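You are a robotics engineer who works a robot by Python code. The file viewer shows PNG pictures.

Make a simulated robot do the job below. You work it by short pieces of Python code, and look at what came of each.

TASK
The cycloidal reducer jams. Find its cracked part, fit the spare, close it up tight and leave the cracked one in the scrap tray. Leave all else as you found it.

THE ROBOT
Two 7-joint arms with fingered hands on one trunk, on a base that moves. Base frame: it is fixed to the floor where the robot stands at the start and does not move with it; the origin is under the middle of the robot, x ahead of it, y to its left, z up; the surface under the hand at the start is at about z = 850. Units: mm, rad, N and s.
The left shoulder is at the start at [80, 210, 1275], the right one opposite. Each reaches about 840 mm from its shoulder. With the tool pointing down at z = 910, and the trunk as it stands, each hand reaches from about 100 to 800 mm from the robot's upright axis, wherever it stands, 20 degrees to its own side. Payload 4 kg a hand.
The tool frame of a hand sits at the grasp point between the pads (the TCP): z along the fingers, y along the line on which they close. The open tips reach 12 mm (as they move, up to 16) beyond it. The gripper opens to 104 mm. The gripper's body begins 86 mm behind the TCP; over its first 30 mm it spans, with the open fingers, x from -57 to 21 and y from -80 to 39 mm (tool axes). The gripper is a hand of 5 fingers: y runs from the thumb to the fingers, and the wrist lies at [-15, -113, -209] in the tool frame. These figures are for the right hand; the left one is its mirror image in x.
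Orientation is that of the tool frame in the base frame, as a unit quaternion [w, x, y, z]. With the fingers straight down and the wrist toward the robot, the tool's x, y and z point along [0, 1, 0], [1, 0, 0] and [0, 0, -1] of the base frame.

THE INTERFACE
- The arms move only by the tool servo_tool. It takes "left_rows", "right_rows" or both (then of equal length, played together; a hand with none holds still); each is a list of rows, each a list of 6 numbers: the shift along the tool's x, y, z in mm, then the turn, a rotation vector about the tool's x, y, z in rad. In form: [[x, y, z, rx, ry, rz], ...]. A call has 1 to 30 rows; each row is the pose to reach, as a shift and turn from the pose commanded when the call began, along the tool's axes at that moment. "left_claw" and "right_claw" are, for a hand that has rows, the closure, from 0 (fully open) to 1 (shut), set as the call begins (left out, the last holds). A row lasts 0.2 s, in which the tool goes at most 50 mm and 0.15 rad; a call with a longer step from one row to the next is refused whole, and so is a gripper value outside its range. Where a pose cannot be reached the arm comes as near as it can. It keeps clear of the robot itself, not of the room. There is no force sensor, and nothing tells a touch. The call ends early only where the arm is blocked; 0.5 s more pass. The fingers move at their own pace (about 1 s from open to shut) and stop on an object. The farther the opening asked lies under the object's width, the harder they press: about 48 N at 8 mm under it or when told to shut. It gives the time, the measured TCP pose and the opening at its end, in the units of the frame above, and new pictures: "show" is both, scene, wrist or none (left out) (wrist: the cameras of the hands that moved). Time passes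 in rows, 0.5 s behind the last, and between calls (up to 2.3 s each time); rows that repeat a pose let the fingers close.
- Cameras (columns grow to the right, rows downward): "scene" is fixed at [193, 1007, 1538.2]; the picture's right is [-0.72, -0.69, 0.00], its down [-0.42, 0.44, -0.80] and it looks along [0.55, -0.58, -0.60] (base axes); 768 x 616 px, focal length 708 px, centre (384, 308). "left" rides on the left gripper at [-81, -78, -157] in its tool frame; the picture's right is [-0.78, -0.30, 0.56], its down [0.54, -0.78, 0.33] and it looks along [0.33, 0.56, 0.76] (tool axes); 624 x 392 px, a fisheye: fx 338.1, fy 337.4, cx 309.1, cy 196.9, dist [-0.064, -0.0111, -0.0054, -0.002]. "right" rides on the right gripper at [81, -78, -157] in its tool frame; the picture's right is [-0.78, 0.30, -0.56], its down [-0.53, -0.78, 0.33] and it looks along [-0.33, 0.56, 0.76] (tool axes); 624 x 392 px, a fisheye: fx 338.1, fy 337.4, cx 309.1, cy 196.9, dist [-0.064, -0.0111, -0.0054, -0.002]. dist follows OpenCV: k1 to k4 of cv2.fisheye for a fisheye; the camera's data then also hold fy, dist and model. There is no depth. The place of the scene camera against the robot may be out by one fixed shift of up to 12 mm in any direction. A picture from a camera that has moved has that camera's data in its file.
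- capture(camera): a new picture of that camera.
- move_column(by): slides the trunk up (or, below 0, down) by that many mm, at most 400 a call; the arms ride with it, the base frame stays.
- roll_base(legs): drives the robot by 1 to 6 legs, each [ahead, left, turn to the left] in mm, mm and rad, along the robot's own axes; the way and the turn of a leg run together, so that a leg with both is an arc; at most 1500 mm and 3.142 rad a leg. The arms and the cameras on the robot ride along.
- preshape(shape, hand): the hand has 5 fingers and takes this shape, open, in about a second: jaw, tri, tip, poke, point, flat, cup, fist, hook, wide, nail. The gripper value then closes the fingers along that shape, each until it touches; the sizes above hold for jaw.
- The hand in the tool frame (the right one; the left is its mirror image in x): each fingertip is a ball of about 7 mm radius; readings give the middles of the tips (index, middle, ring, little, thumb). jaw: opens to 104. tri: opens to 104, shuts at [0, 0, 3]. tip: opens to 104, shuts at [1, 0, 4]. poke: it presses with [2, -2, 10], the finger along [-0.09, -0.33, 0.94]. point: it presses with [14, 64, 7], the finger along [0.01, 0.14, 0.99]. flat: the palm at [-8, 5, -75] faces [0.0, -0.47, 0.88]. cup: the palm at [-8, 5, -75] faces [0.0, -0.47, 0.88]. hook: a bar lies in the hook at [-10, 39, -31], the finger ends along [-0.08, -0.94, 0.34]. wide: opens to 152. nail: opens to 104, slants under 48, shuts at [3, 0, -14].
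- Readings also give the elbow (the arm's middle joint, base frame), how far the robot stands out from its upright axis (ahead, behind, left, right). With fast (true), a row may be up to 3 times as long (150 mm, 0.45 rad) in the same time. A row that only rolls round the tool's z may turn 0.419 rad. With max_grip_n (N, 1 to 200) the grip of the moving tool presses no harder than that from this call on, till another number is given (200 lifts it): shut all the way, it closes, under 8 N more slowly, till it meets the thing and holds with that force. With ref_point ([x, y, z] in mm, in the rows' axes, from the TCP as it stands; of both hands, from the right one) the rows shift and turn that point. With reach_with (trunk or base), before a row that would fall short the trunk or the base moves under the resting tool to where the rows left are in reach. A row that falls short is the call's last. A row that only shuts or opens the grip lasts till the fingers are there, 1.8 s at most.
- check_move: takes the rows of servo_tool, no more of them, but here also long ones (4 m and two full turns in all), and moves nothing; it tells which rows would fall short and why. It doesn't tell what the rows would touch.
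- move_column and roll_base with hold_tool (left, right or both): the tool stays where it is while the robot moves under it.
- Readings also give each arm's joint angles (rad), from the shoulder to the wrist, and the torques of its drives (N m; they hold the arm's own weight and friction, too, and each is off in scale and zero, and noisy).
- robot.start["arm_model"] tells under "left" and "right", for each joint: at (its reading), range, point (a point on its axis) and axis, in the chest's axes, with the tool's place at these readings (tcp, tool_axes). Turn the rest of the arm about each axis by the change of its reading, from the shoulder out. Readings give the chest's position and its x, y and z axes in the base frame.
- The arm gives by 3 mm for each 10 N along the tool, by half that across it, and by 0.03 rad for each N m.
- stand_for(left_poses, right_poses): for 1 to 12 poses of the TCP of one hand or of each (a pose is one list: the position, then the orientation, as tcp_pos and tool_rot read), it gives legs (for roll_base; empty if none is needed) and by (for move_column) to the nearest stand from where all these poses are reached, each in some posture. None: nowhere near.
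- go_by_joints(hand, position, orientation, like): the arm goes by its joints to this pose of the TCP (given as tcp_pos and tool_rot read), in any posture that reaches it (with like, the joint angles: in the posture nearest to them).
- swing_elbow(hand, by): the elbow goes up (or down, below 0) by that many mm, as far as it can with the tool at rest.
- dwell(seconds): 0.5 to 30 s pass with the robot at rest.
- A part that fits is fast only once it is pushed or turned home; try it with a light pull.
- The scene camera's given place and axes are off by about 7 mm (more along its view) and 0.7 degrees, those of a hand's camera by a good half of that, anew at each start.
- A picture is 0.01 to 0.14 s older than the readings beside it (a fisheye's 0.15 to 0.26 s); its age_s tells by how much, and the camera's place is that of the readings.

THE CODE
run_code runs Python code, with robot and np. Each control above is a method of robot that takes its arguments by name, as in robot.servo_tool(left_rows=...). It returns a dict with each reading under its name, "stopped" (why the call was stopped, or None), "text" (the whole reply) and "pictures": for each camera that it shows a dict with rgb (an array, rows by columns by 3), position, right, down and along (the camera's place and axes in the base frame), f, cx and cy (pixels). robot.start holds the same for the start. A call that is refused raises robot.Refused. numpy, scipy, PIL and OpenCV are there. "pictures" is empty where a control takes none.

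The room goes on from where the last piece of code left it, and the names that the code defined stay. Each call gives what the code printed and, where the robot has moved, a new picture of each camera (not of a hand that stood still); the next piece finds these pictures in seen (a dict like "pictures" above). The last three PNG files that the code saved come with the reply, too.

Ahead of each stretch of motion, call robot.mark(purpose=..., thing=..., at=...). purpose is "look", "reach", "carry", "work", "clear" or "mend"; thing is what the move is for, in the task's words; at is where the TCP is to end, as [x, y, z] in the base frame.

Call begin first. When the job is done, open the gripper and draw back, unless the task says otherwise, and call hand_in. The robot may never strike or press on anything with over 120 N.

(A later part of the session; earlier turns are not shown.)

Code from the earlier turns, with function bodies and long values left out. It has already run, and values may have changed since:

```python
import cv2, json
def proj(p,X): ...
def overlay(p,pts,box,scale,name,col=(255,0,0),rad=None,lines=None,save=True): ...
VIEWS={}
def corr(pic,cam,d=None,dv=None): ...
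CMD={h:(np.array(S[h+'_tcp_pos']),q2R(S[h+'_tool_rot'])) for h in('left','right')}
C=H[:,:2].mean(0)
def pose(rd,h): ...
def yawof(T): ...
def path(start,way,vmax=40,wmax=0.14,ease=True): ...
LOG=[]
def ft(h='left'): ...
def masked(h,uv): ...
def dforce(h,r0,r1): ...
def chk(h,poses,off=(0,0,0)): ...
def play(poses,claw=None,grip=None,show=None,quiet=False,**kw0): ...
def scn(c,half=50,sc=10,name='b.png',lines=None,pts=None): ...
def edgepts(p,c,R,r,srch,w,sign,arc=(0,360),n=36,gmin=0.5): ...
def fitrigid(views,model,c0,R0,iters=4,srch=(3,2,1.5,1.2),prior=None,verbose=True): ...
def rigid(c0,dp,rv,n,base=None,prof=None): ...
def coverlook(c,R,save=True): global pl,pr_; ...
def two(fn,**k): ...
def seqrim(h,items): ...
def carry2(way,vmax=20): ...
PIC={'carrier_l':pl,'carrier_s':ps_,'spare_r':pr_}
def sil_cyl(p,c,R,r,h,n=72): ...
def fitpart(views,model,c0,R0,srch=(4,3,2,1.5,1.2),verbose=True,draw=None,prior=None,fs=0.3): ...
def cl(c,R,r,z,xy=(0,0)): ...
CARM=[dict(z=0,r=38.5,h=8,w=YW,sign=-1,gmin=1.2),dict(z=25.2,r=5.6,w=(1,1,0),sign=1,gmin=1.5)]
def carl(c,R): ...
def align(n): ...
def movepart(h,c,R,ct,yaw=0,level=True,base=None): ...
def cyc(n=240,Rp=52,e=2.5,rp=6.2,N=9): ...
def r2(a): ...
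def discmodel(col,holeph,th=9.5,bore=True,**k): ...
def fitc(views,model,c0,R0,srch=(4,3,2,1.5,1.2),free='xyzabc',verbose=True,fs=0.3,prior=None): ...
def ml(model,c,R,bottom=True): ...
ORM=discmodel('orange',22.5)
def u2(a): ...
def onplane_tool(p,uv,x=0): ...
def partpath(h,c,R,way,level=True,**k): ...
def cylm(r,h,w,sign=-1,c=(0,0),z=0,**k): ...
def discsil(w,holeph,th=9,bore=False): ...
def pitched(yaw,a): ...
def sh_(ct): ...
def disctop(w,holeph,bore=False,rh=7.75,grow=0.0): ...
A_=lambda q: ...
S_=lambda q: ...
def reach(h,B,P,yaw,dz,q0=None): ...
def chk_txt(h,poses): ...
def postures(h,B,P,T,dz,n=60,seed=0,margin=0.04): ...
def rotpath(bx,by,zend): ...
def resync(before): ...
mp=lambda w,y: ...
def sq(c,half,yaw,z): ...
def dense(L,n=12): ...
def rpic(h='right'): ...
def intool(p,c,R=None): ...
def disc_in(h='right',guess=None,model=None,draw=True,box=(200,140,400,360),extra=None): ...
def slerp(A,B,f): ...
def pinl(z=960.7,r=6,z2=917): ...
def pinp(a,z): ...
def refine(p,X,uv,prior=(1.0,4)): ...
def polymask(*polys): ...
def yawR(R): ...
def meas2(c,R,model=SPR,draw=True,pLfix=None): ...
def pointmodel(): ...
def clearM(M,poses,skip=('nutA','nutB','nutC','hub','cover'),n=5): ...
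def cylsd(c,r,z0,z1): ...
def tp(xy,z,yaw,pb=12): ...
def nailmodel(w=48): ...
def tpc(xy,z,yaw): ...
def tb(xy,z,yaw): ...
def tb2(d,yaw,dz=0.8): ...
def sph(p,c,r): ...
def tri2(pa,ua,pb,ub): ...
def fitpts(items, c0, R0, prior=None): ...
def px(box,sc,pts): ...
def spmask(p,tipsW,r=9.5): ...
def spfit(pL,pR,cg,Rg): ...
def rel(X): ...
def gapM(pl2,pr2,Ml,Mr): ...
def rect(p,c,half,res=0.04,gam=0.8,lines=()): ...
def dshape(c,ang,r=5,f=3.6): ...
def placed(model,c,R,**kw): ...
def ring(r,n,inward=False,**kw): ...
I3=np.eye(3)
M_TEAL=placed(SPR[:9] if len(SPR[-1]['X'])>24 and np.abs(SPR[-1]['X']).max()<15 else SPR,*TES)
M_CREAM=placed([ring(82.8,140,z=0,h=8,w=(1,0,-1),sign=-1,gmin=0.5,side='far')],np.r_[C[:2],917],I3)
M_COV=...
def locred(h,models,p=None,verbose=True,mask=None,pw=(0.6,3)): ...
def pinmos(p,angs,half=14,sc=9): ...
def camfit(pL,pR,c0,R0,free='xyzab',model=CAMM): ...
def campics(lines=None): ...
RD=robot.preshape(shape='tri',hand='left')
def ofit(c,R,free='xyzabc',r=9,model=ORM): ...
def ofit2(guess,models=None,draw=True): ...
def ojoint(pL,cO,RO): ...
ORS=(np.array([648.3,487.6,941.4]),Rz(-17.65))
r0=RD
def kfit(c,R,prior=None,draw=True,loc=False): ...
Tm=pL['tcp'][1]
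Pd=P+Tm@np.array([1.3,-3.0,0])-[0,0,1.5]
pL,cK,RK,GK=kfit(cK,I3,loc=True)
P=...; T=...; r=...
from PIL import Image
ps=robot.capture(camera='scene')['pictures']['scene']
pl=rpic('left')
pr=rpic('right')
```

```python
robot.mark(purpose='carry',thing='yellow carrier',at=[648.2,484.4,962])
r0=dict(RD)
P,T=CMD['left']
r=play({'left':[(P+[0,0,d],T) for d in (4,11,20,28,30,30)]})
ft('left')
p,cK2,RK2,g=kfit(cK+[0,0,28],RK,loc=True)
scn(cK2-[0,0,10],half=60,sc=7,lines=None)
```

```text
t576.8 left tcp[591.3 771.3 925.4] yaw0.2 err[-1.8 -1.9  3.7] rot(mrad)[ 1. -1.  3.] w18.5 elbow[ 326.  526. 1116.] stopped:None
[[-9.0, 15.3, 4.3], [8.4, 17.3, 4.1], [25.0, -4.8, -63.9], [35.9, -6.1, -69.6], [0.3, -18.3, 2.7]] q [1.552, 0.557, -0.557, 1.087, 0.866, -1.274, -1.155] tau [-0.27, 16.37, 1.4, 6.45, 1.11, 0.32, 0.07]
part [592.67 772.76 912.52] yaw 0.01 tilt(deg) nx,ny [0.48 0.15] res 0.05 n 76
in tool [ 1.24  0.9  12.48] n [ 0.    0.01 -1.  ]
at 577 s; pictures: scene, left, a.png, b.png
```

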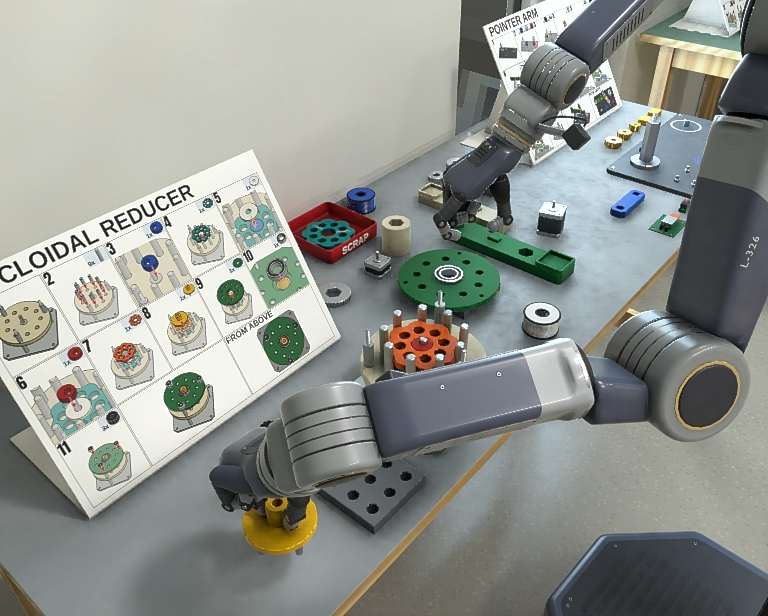

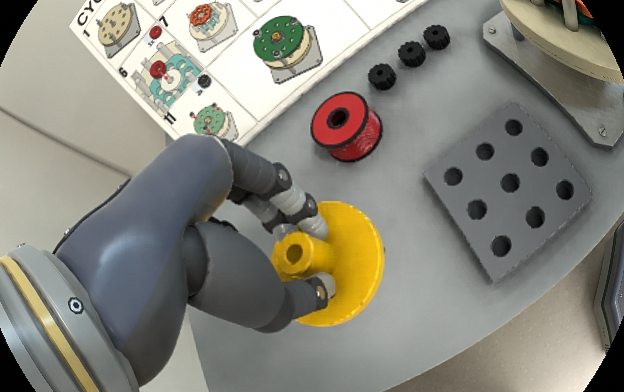

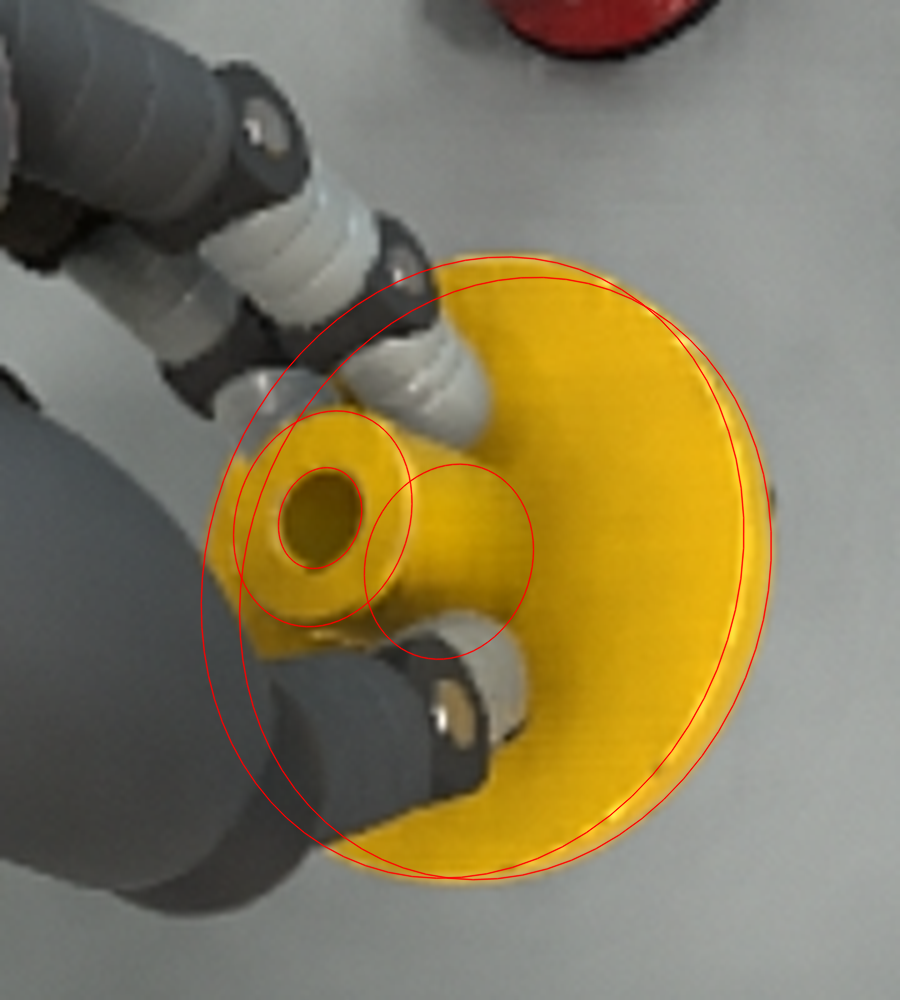

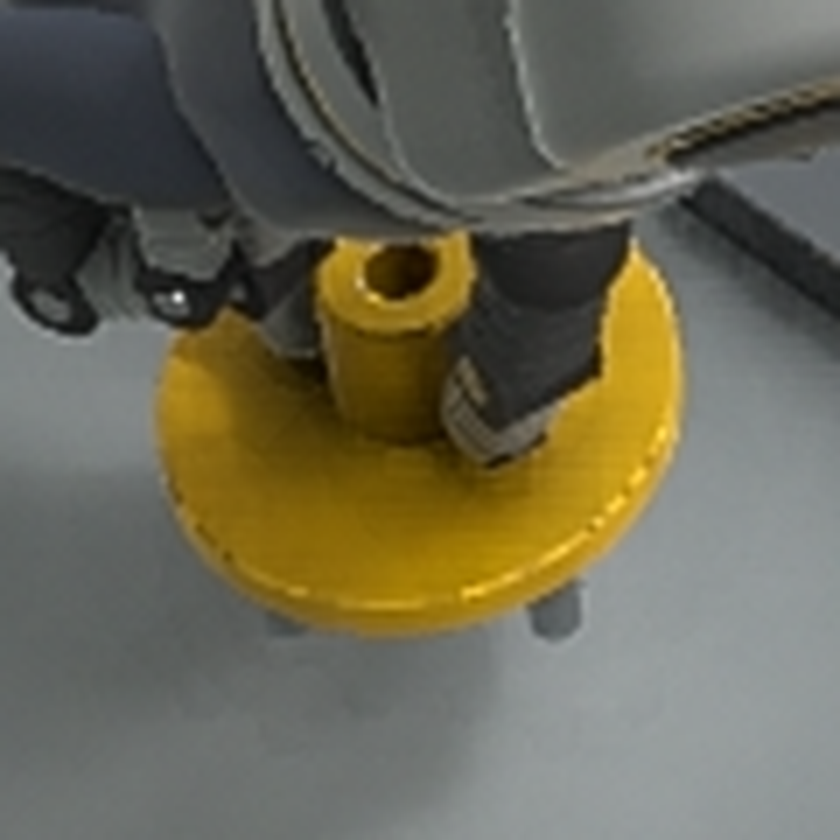

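```python
def kpins(c,R,ph,rp=3.6,Rp=28.5):
    L=[]
    for k in range(4):
        q=c+R@np.r_[Rp*u2(ph+90*k)[:2],-31.7]; L.append(cl(q,R,rp,0))
    return L
def avgpic(cam,n=6):
    ps=[robot.capture(camera=cam)['pictures'][cam] for i in range(n)]
    q=dict(ps[0]); q['rgb']=np.mean([x['rgb'].astype(float) for x in ps],0).round().astype(np.uint8); return q
sc=corr(avgpic('scene'),'scene')
u,v=proj(sc,cK2-[0,0,18])[0].astype(int)
im1=overlay(sc,None,(u-45,v-25,u+45,v+30),12,'x',lines=carl(cK2,RK2)+kpins(cK2,RK2,0.4),save=False)
im2=overlay(sc,None,(u-45,v-25,u+45,v+30),12,'x',save=False)
Image.fromarray(np.vstack([im1,im2])).save('a.png')
overlay(p,None,(330,190,410,310),9,'b.png',lines=kpins(cK2,RK2,0.4))
print(ORM if len(str(ORM))<1500 else [ (m['z'],len(m['X'])) for m in ORM]); print(ORS)
```

```text
[(0, 240), (0, 24), (0, 24), (0, 24), (0, 24), (0, 24), (0, 24), (0, 24), (0, 24)]
(array([648.3, 487.6, 941.4]), array([[ 0.95,  0.3 ,  0.  ],
       [-0.3 ,  0.95, -0.  ],
       [-0.  ,  0.  ,  1.  ]]))
at 577 s; pictures: a.png, b.png
```

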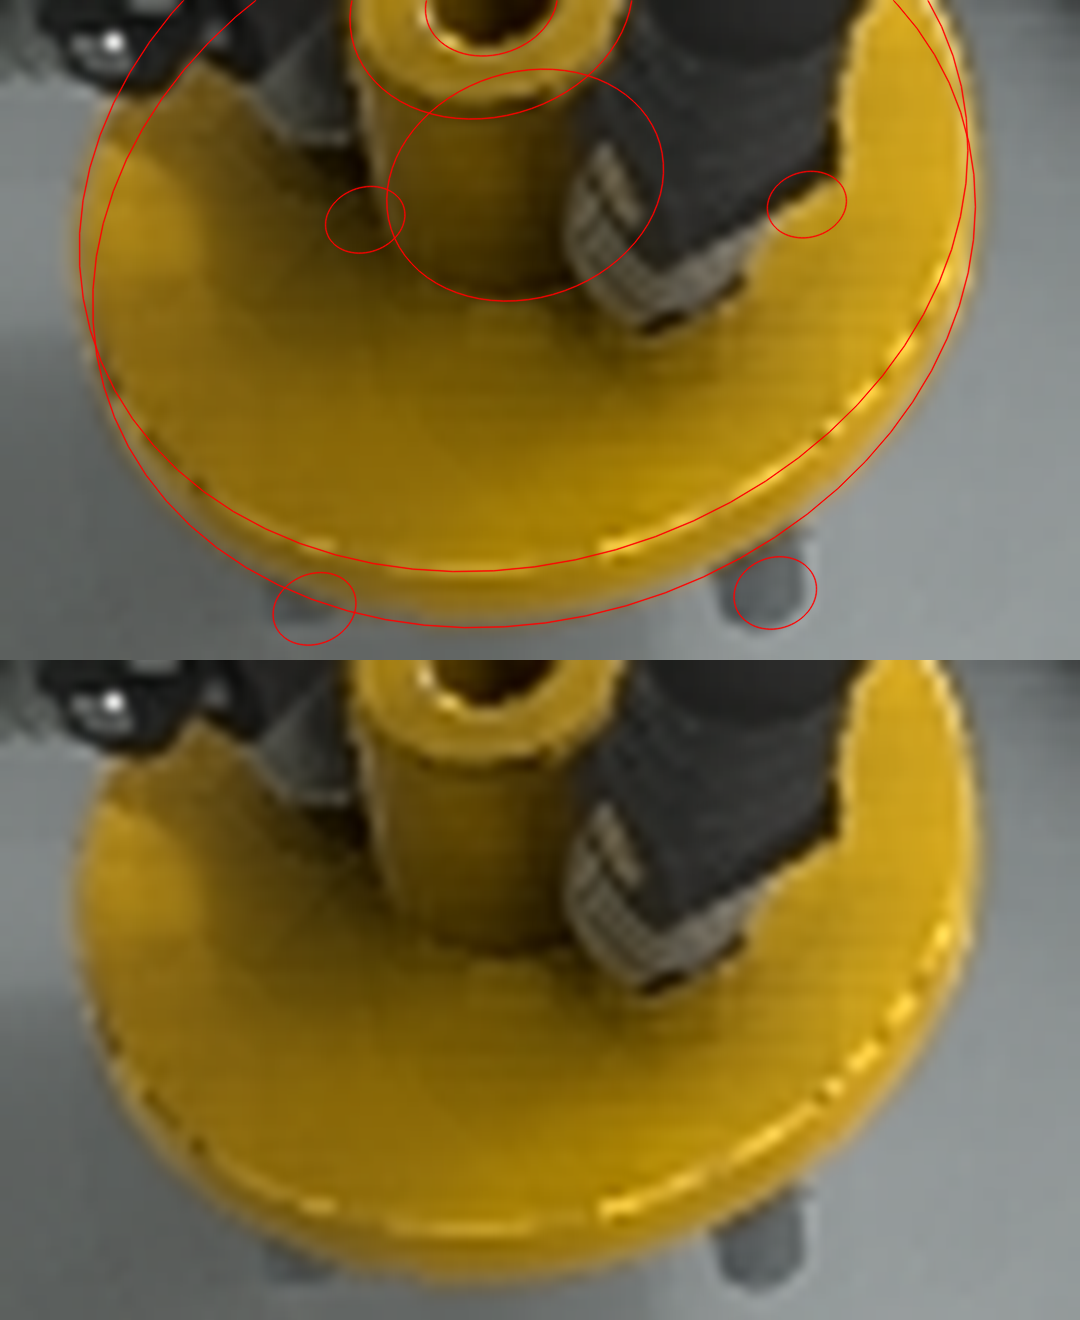

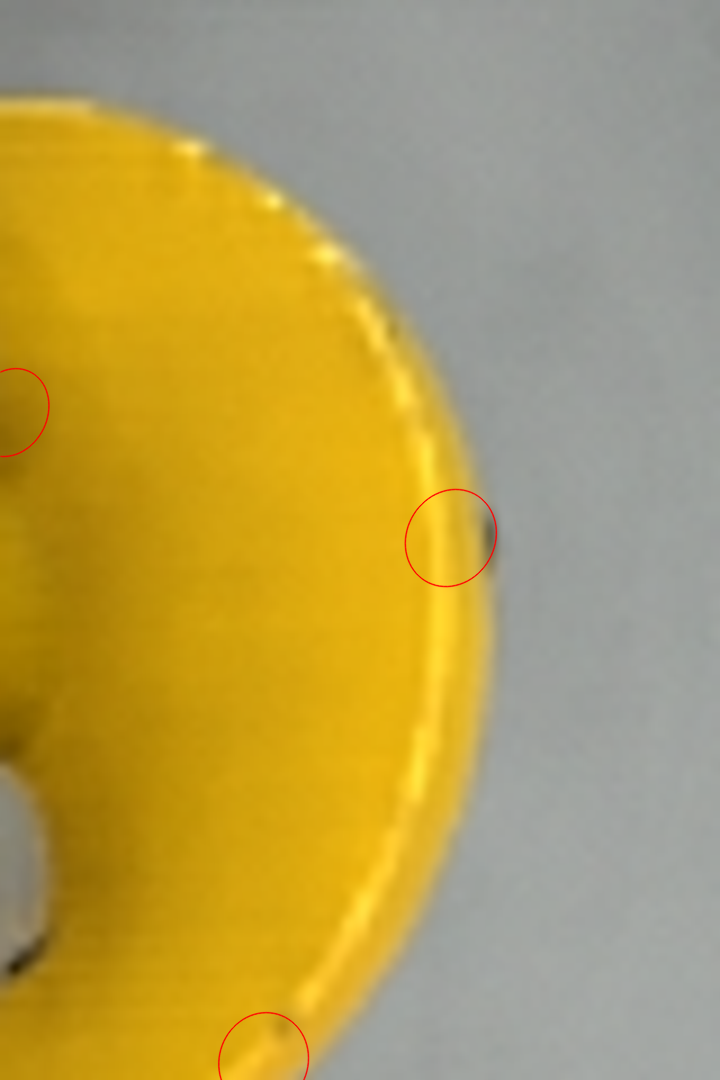

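```python
print([ (np.round(m['X'].mean(0),2).tolist(), np.linalg.norm(m['X']-m['X'].mean(0),axis=1).mean().round(2)) for m in ORM[1:3]])
ct=np.r_[C[:2],983.0]
Pe,Te=movepart('left',cK2,RK2,ct,yaw=6.5,level=True)
Pe=Pe+[-1.0,-1.0,1.0]
P,T=CMD['left']
way=[(np.r_[P[0]+8,P[1]-45,985],slerp(T,Te,0.25)),(np.r_[P[0]+24,P[1]-125,1017],slerp(T,Te,0.6)),(np.r_[Pe[0]-4,Pe[1]+25,1017],Te),(Pe+[0,3,12],Te),(Pe,Te)]
ps=path(CMD['left'],way,vmax=30)
ps=ps+[ps[-1]]
print(len(ps),chk('left',ps[:30]))
r=play({'left':ps})
ft('left')
P1,T1=pose(RD,'left'); cg=P1+T1@g[0]; Rg=T1@g[1]
p,cK3,RK3,g3=kfit(cg,Rg,loc=False)
pr=rpic('right'); u,v=proj(pr,np.r_[C[:2],960])[0].astype(int)
overlay(pr,None,(u-80,max(v-80,0),u+80,v+80),6,'b.png')
sc=scn(np.r_[C[:2],965],half=60,sc=8,name='c.png')
```

```text
[([26.33, 10.91], np.float64(7.7)), ([10.91, 26.33], np.float64(7.7))]
14 every row is in reach
t580.0 left tcp[648.  479.6 996.4] yaw6.2 err[ 0.47 -4.28  3.22] rot(mrad)[ 1.  4. -6.] w18.5 elbow[ 308.  312. 1091.] stopped:None
[[-9.0, 15.3, 4.3], [8.4, 17.3, 4.1], [25.0, -4.8, -63.9], [35.9, -6.1, -69.6], [0.3, -18.3, 2.7]] q [1.412, -0.194, -0.833, 2.04, 0.169, -1.333, -0.522] tau [0.22, 2.02, -0.55, 7.14, 0.76, 0.7, 0.05]
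part [648.66 480.65 984.39] yaw 5.96 tilt(deg) nx,ny [ 1.13 -0.3 ] res 0.08 n 73
in tool [ 0.92  0.71 12.02] n [-0.    0.02 -1.  ]
at 580 s; pictures: scene, left, a.png, b.png, c.png
```

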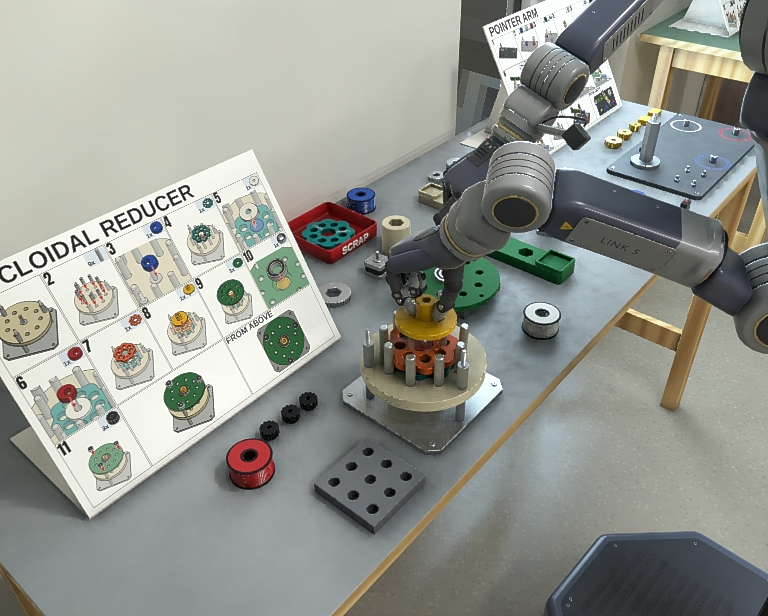

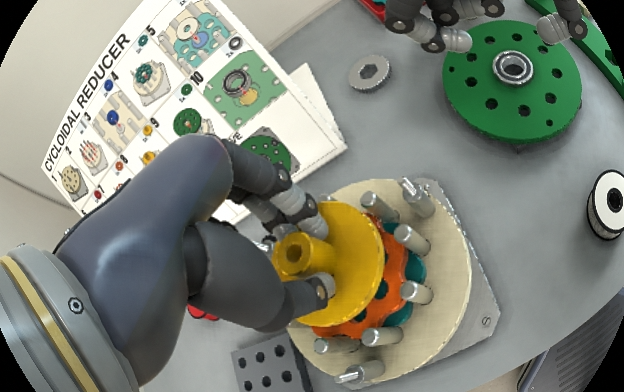

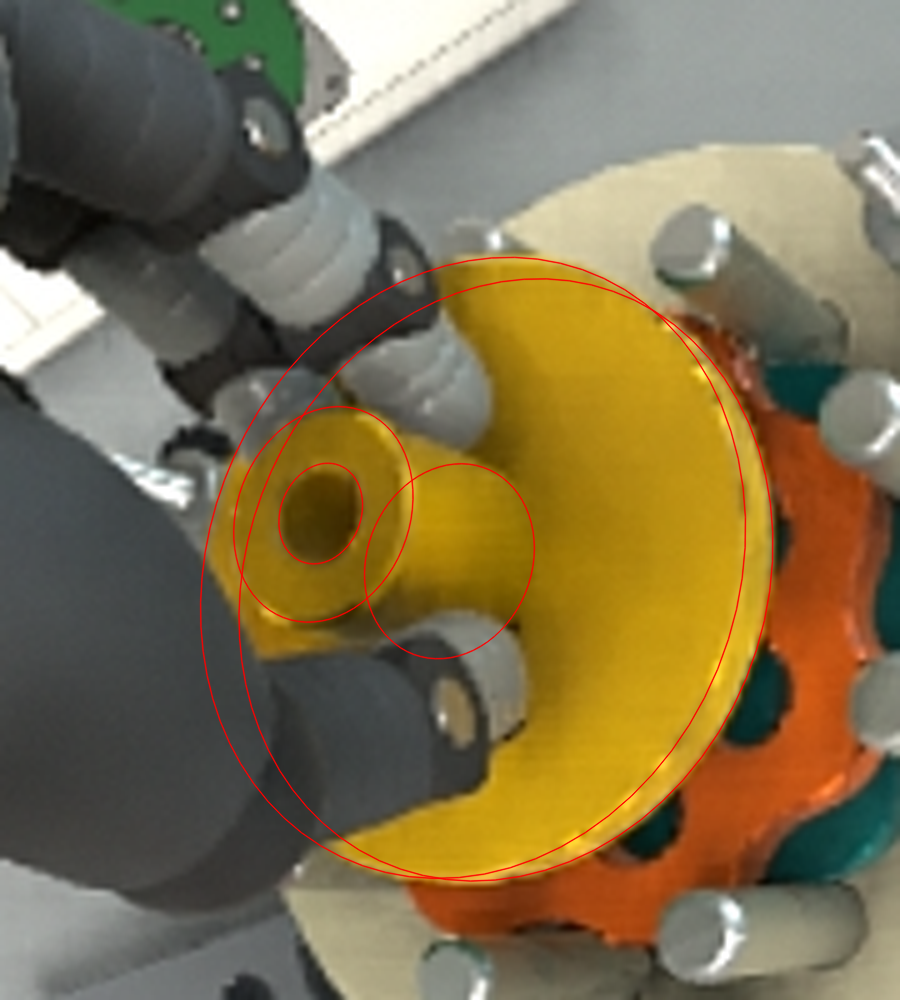

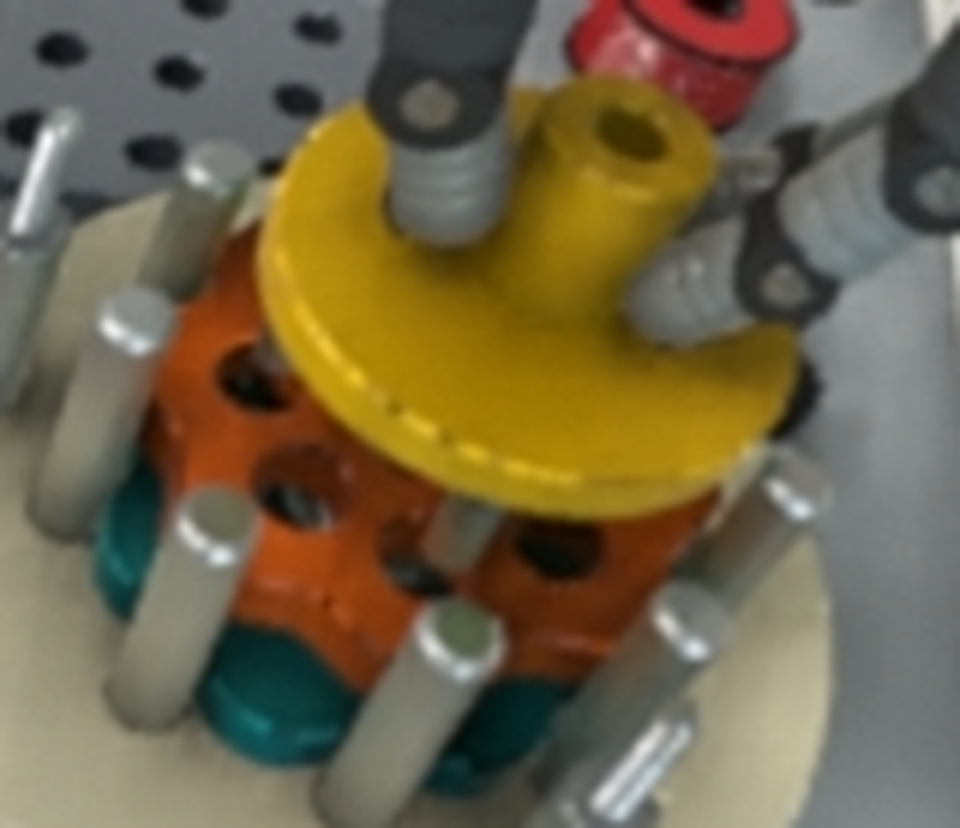

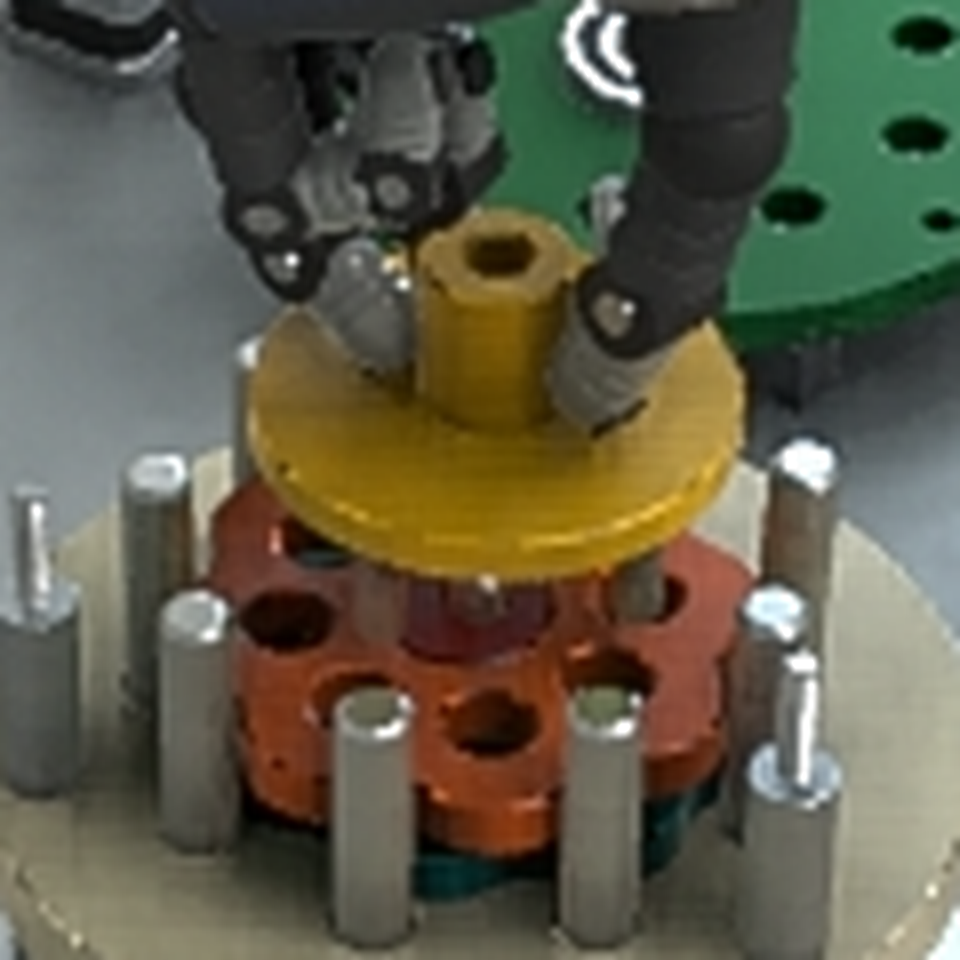

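```python
print([(m['z'],len(m['X']),m['w'],m['sign'],m.get('h')) for m in ORM[:2]], [(m['z'],len(m['X'])) for m in M_TEAL+M_CREAM+M_COV])
def avgh(h,n=4):
    ps=[rpic(h) for i in range(n)]; q=dict(ps[0]); q['rgb']=np.mean([x['rgb'].astype(float) for x in ps],0).round().astype(np.uint8); return q
pl=avgh('left'); pr=avgh('right'); sc=corr(avgpic('scene'),'scene')
def kmask(p,c,R,grow=2):
    pts=np.vstack([cl(c,R,38.5+grow,0),cl(c,R,38.5+grow,-8),cl(c,R,14,26)]); hull=cv2.convexHull(proj(p,pts).astype(np.float32))
    return lambda u: cv2.pointPolygonTest(hull,(float(u[0]),float(u[1])),False)>=0
def pinmask(p):
    hs=[cv2.convexHull(proj(p,np.vstack([cl(pinp(-46.14+40*k,961),I3,7,0),cl(pinp(-46.14+40*k,917),I3,7,0)])).astype(np.float32)) for k in range(9)]
    return lambda u: any(cv2.pointPolygonTest(h,(float(u[0]),float(u[1])),False)>=0 for h in hs)
ql=locred('left',[M_CREAM,M_COV],pl,mask=kmask(pl,cK3,RK3))
qr=locred('right',[M_CREAM,M_COV],pr,mask=kmask(pr,cK3,RK3))
def orl(c=ORS[0],R=ORS[1]): return [c+np.c_[np.vstack([m['X'],m['X'][:1]]),np.zeros(len(m['X'])+1)]@R.T for m in ORM]
ims=[]
for q in(ql,qr):
    u,v=proj(q,np.r_[C[:2],950])[0].astype(int); v=max(v,75)
    ims.append(overlay(q,None,(u-75,v-75,u+75,v+75),6,'x',lines=pinl(z2=None)+orl(),save=False,col=(0,255,0)))
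Image.fromarray(np.hstack(ims)).save('a.png')
```

```text
[(0, 240, (1, 0, -1), -1, 9.5), (0, 24, (1, 0.3, 0), 1, None)] [(np.float64(-4.7000000000000455), 240), (np.float64(-4.7000000000000455), 24), (np.float64(-4.7000000000000455), 24), (np.float64(-4.7000000000000455), 24), (np.float64(-4.7000000000000455), 24), (np.float64(-4.7000000000000455), 24), (np.float64(-4.7000000000000455), 24), (np.float64(-4.7000000000000455), 24), (np.float64(-4.7000000000000455), 24), (np.float64(-13.0), 140), (np.float64(-57.514237384986245), 90), (np.float64(-57.514237384986245), 10), (np.float64(-57.514237384986245), 10), (np.float64(-57.514237384986245), 10), (np.float64(-57.514237384986245), 10), (np.float64(-57.514237384986245), 10), (np.float64(-57.514237384986245), 10), (np.float64(-57.514237384986245), 10), (np.float64(-57.514237384986245), 10), (np.float64(-57.514237384986245), 10)]
left shift at axis [-0.12 -0.09  0.37] rot [5.7 0.7 4.6] n [134] tcp [647.95 479.13 996.74]
right shift at axis [ 0.24 -0.35  1.24] rot [5.5 0.7 1.2] n [92] tcp [ 704.08  317.13 1000.79]
at 580 s; pictures: a.png
```

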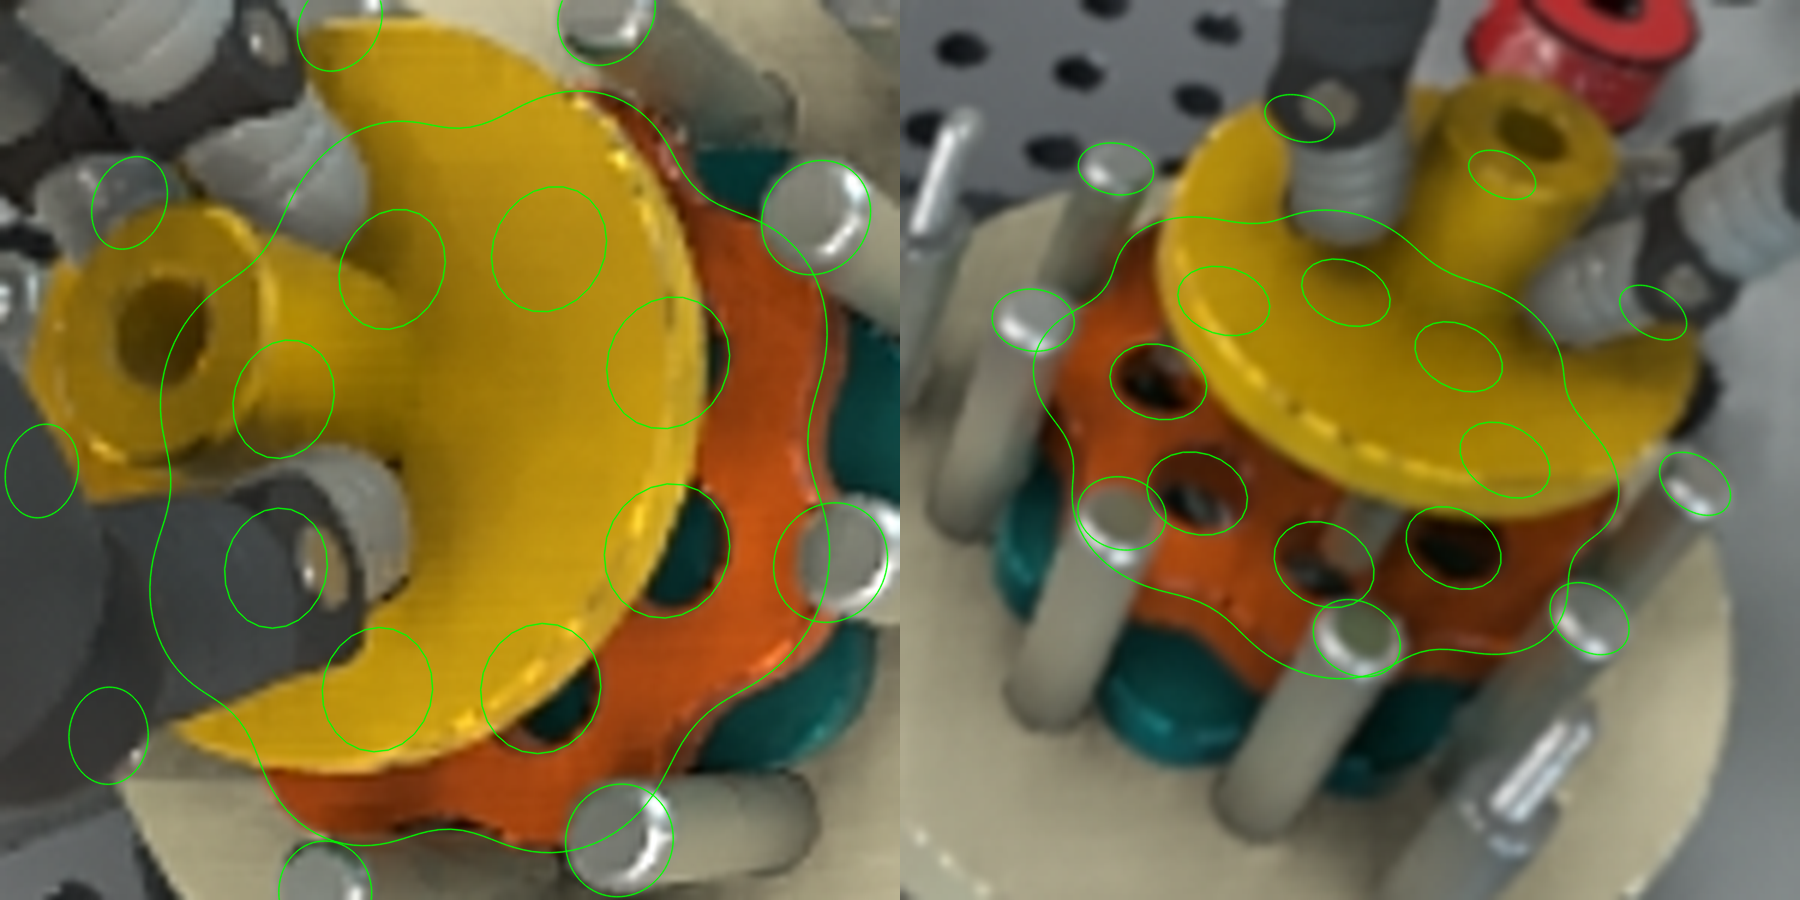

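```python
pics={k:v for k,v in globals().items() if isinstance(v,dict) and 'rgb' in v}
for k,v in pics.items(): print(k,np.round(v['position']),v.get('t'),end=' | ')
print()
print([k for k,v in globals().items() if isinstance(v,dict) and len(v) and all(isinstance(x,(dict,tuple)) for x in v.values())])
angs=[-46.14+40*k for k in range(9)]
rows=[]
for q in(ql,qr,sc):
    rows.append(pinmos(q,angs,half=14,sc=7))
Image.fromarray(np.vstack(rows)).save('a.png')
```

```text
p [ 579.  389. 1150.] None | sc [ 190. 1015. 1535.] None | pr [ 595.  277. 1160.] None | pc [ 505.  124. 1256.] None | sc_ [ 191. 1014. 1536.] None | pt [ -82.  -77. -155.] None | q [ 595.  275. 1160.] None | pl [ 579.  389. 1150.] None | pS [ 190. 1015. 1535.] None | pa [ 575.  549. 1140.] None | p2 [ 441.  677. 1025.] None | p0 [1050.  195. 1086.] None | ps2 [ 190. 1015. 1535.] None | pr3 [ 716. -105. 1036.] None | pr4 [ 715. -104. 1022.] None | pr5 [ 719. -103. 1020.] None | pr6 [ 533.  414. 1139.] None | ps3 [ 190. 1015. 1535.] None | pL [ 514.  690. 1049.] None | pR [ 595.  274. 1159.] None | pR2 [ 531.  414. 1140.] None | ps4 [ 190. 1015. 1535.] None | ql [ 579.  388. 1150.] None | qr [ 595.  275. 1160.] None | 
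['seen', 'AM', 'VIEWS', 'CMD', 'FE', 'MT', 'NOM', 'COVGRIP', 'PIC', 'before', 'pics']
at 580 s; pictures: a.png
```

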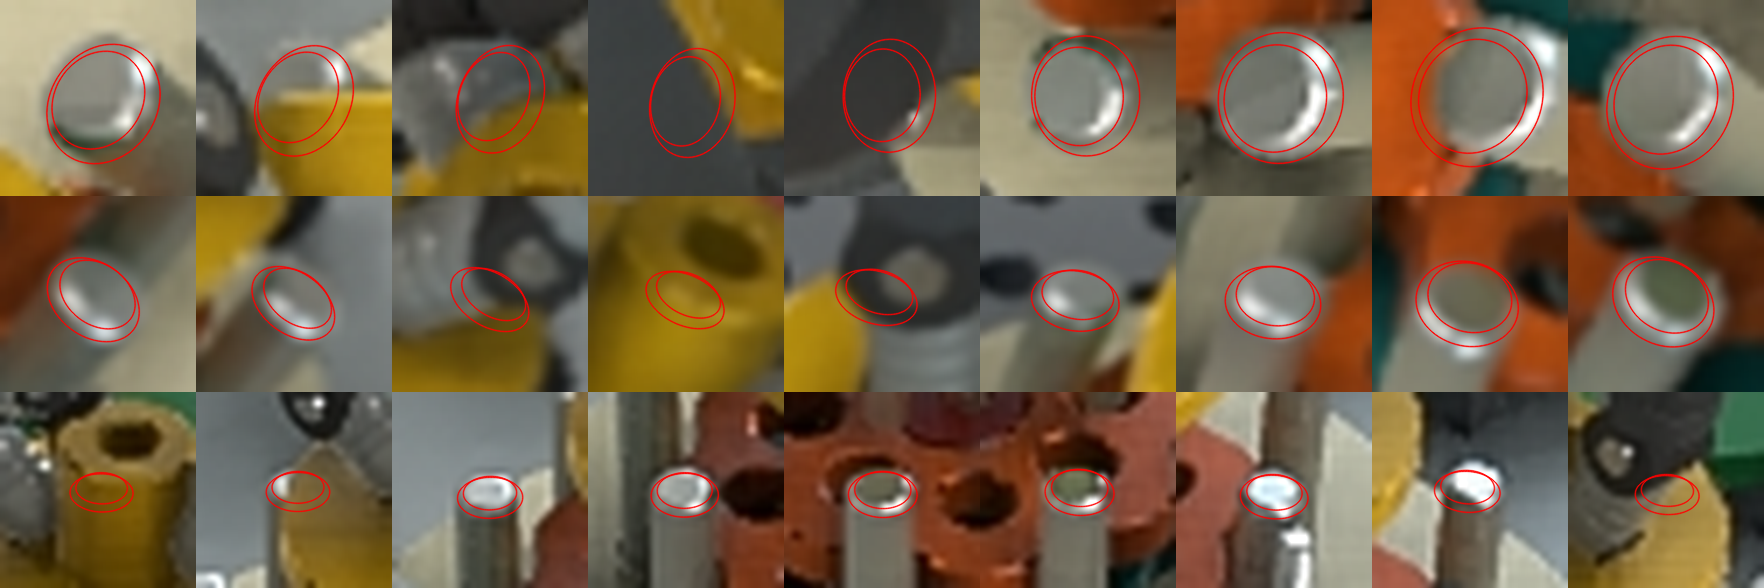

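```python
print(list(PIC.keys())); print(list(VIEWS.keys()))
rows=[]
for nm in ['pr6','pR2','pR','pS','ps2','ps3','ps4','sc_']:
    try:
        m=pinmos(pics[nm],[-206.14,-166.14,-126.14,-86.14,-46.14],half=14,sc=6); cv2.putText(m,nm,(2,14),0,0.5,(255,255,0),1); rows.append(m)
    except Exception as e: print(nm,e)
Image.fromarray(np.vstack(rows)).save('a.png')
```

```text
['carrier_l', 'carrier_s', 'spare_r', 'car_grip_l', 'car_grip_s', 'car_lift_l', 'car_lift_s', 'car_hover_l', 'car_park_l', 'orange_s', 'orange_l', 'orange_s2', 'or_park_l', 'cam_l', 'cam_s', 'cam_grip_l', 'cam_lift_l', 'cam_air_l', 'sp_l', 'sp_s', 'empty_s', 'sp_grip_l']
['s0', 'l0', 'r0', 'l1', 'r1', 's1', 'l2', 's2', 'l11', 'l12', 'l13', 'l14', 'l15', 'l16', 'l17', 'l18', 'l19', 'l20', 'l21', 'l22', 'l23', 'l24', 'l25', 'r2', 'l26', 'r27', 'l28', 'r29']
at 580 s; pictures: a.png
```

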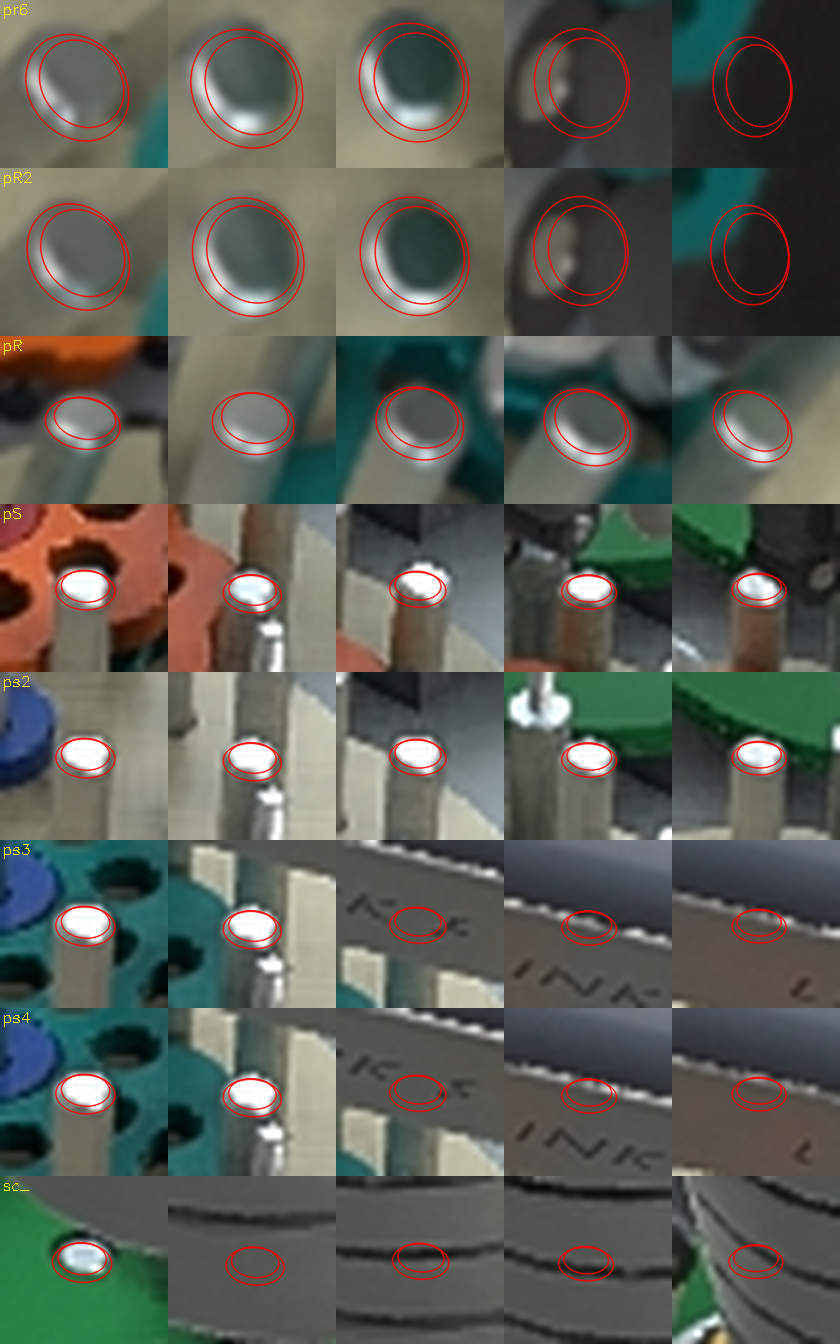

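```python
Xo=ORS[0][:2]+ORM[0]['X']@ORS[1][:2,:2].T; Xt=C[:2]+M_TEAL[0]['X']
for a in angs:
    c=pinp(a,0)[:2]; print(round(a),'gap orange %.2f teal %.2f'%(np.linalg.norm(Xo-c,axis=1).min()-6,np.linalg.norm(Xt-c,axis=1).min()-6))
def pinsil(p,top,bot,r=6):
    o=np.array(p['position']); ax=(top-bot)/np.linalg.norm(top-bot); d=np.cross(ax,o-top); d/=np.linalg.norm(d)
    return [np.array([top+s*r*d-ax*1.1,bot+s*r*d]) for s in(1,-1)]
ims=[]
for q,half in((ql,45),(qr,45),(sc,45)):
    L=[]
    for a in(-166.14,-126.14,-86.14):
        t,b=pinp(a,960.7),pinp(a,917); L+=pinsil(q,t,b)+[cl(t,I3,4.9,0),cl(b,I3,6,0)]
    u,v=proj(q,pinp(-126.14,940))[0].astype(int)
    ims.append(np.vstack([overlay(q,None,(u-30,v-30,u+30,v+30),10,'x',lines=L,save=False,col=(255,0,0)),overlay(q,None,(u-30,v-30,u+30,v+30),10,'x',save=False)]))
Image.fromarray(np.hstack(ims)).save('a.png')
```

```text
-46 gap orange 0.84 teal 0.32
-6 gap orange 0.63 teal 0.43
34 gap orange 0.20 teal 0.55
74 gap orange -0.37 teal 0.57
114 gap orange -0.38 teal 0.58
154 gap orange 0.11 teal 0.57
194 gap orange 0.53 teal 0.46
234 gap orange 0.78 teal 0.33
274 gap orange 0.91 teal 0.25
at 580 s; pictures: a.png
```

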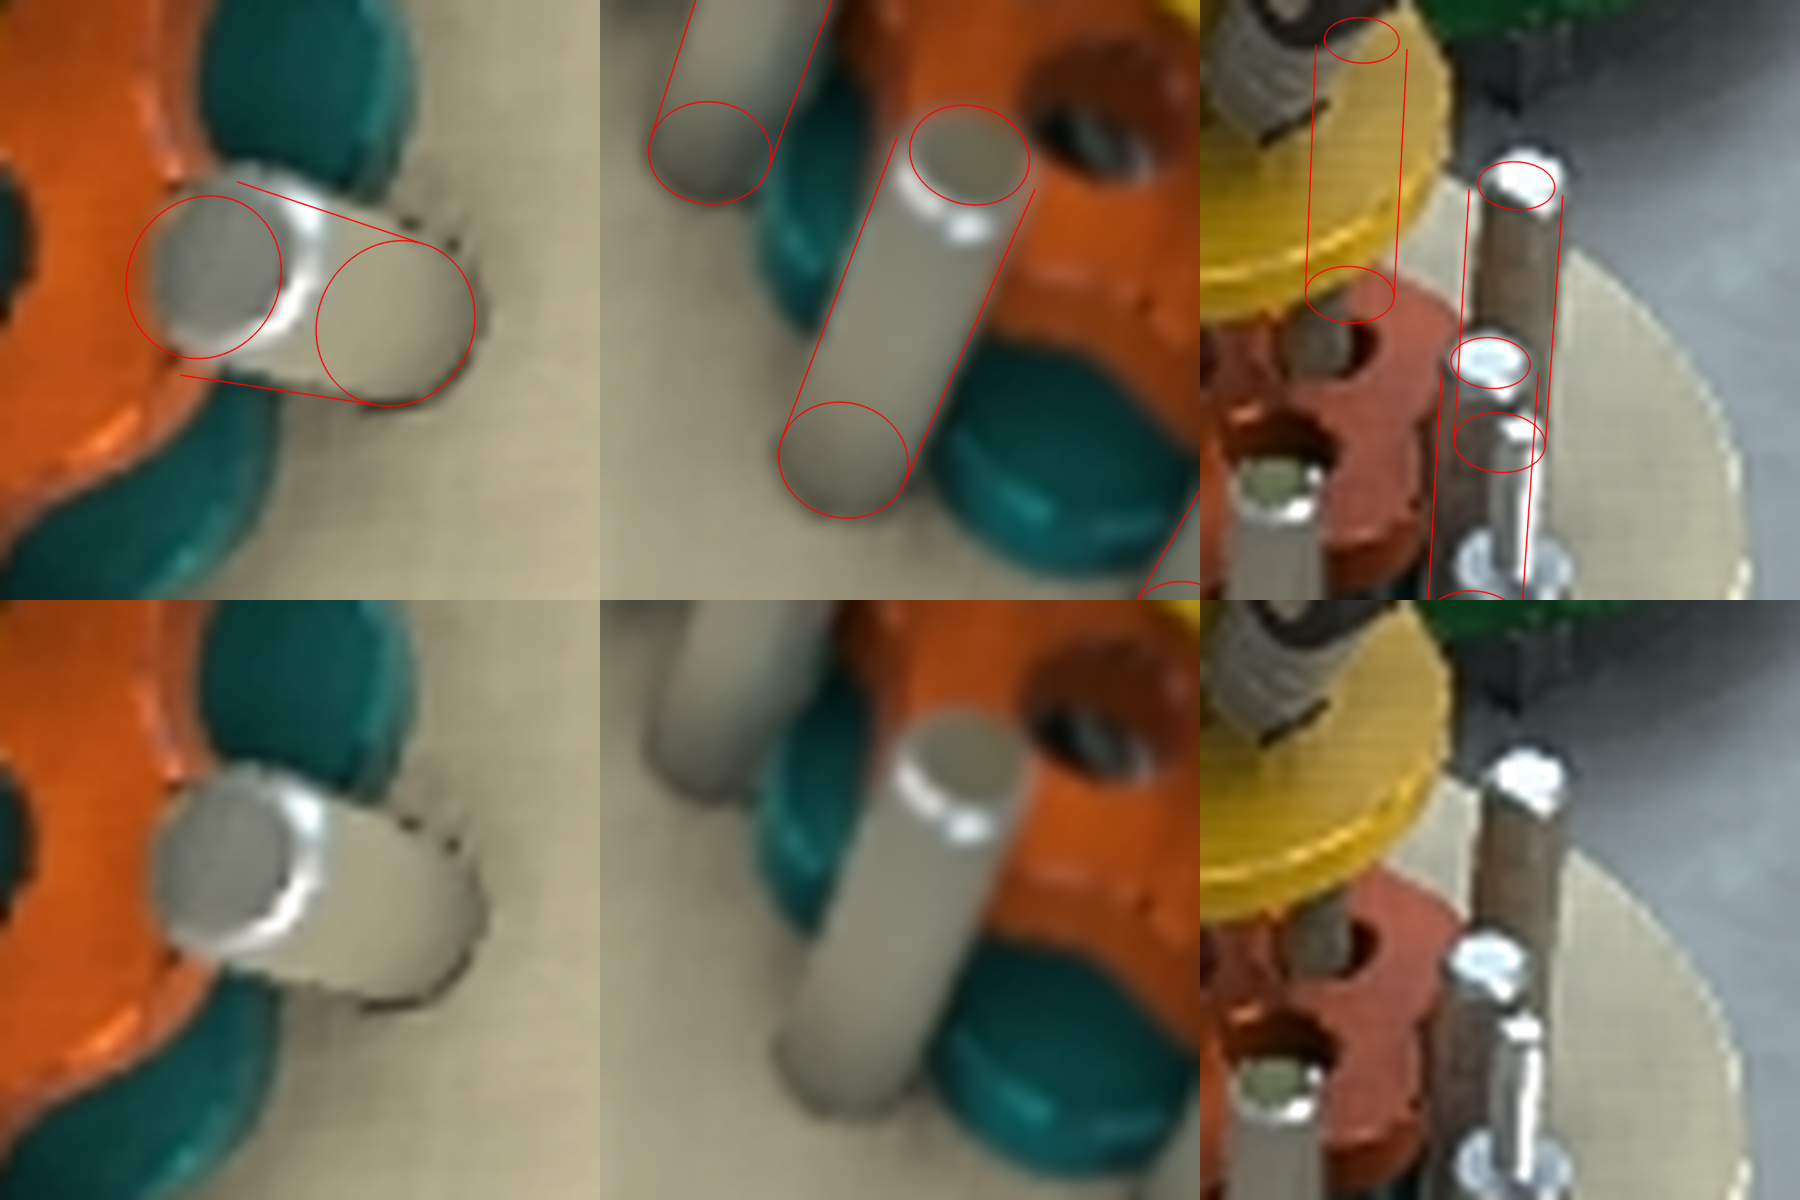

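```python
def tipmask(p,r=10):
    P,T=pose(RD,'left'); tips=[P+T@np.array(RD['left_fingertips'][i]) for i in(0,1,4)]
    return spmask(p,tips,r)
CARM2=[{'z':0,'r':38.5,'h':8,'w':(0,1,-1),'sign':-1,'gmin':1.2},{'z':25.2,'r':5.6,'w':(1,1,0),'sign':1,'gmin':1.5}]
def k3(views,c,R,prior=None):
    vs=[]
    for q in views:
        q=dict(q); m=tipmask(q); 
        q['mask']=(lambda u,m=m,fl=(q.get('model')=='fisheye' and np.linalg.norm(np.array(q['position'])-pose(RD,'left')[0])<200): m(u) or (fl and masked('left',u)))
        vs.append(q)
    return fitpart(vs,CARM2,c,R,srch=(2.5,1.5,1.2),prior=prior)
for vv in([ql],[qr],[sc],[ql,qr],[ql,qr,sc]):
    c4,R4=k3(vv,cK3,RK3)
P1,T1=ql['tcp']; print('by grip',P1+T1@g[0],(T1@g[1])[:,2])
def kp3(q,c,R,ph,rp=4.0):
    L=[]
    for k in range(4):
        b=c+R@np.r_[28.5*u2(ph+90*k)[:2],-31.7]; t=b+R[:,2]*23.7
        L+=[cl(b,R,rp-0.8,0)]+pinsil(q,t,b+R[:,2]*0.8,rp)
    return L
ims=[]
for q in(qr,sc):
    u,v=proj(q,c4-[0,0,22])[0].astype(int)
    ims.append(np.vstack([overlay(q,None,(u-50,v-30,u+50,v+40),9,'x',lines=carl(c4,R4)[:2]+kp3(q,c4,R4,-1.9),save=False,col=(0,255,0)),overlay(q,None,(u-50,v-30,u+50,v+40),9,'x',save=False)]))
Image.fromarray(np.hstack(ims)).save('a.png')
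```

```text
part [648.58 480.23 984.8 ] yaw 5.96 tilt(deg) nx,ny [ 1.07 -0.58] res 0.08 n 74
part [649.08 480.82 984.22] yaw 5.96 tilt(deg) nx,ny [1.05 0.28] res 0.08 n 87
part [646.25 483.68 986.89] yaw 5.95 tilt(deg) nx,ny [-0.09 -0.14] res 0.03 n 66
part [648.72 480.28 984.68] yaw 5.96 tilt(deg) nx,ny [1.04 0.32] res 0.13 n 156
part [648.76 480.55 984.13] yaw 5.96 tilt(deg) nx,ny [0.51 0.98] res 0.10 n 211
by grip [648.75 480.6  984.28] [ 0. -0.  1.]
at 580 s; pictures: a.png
```

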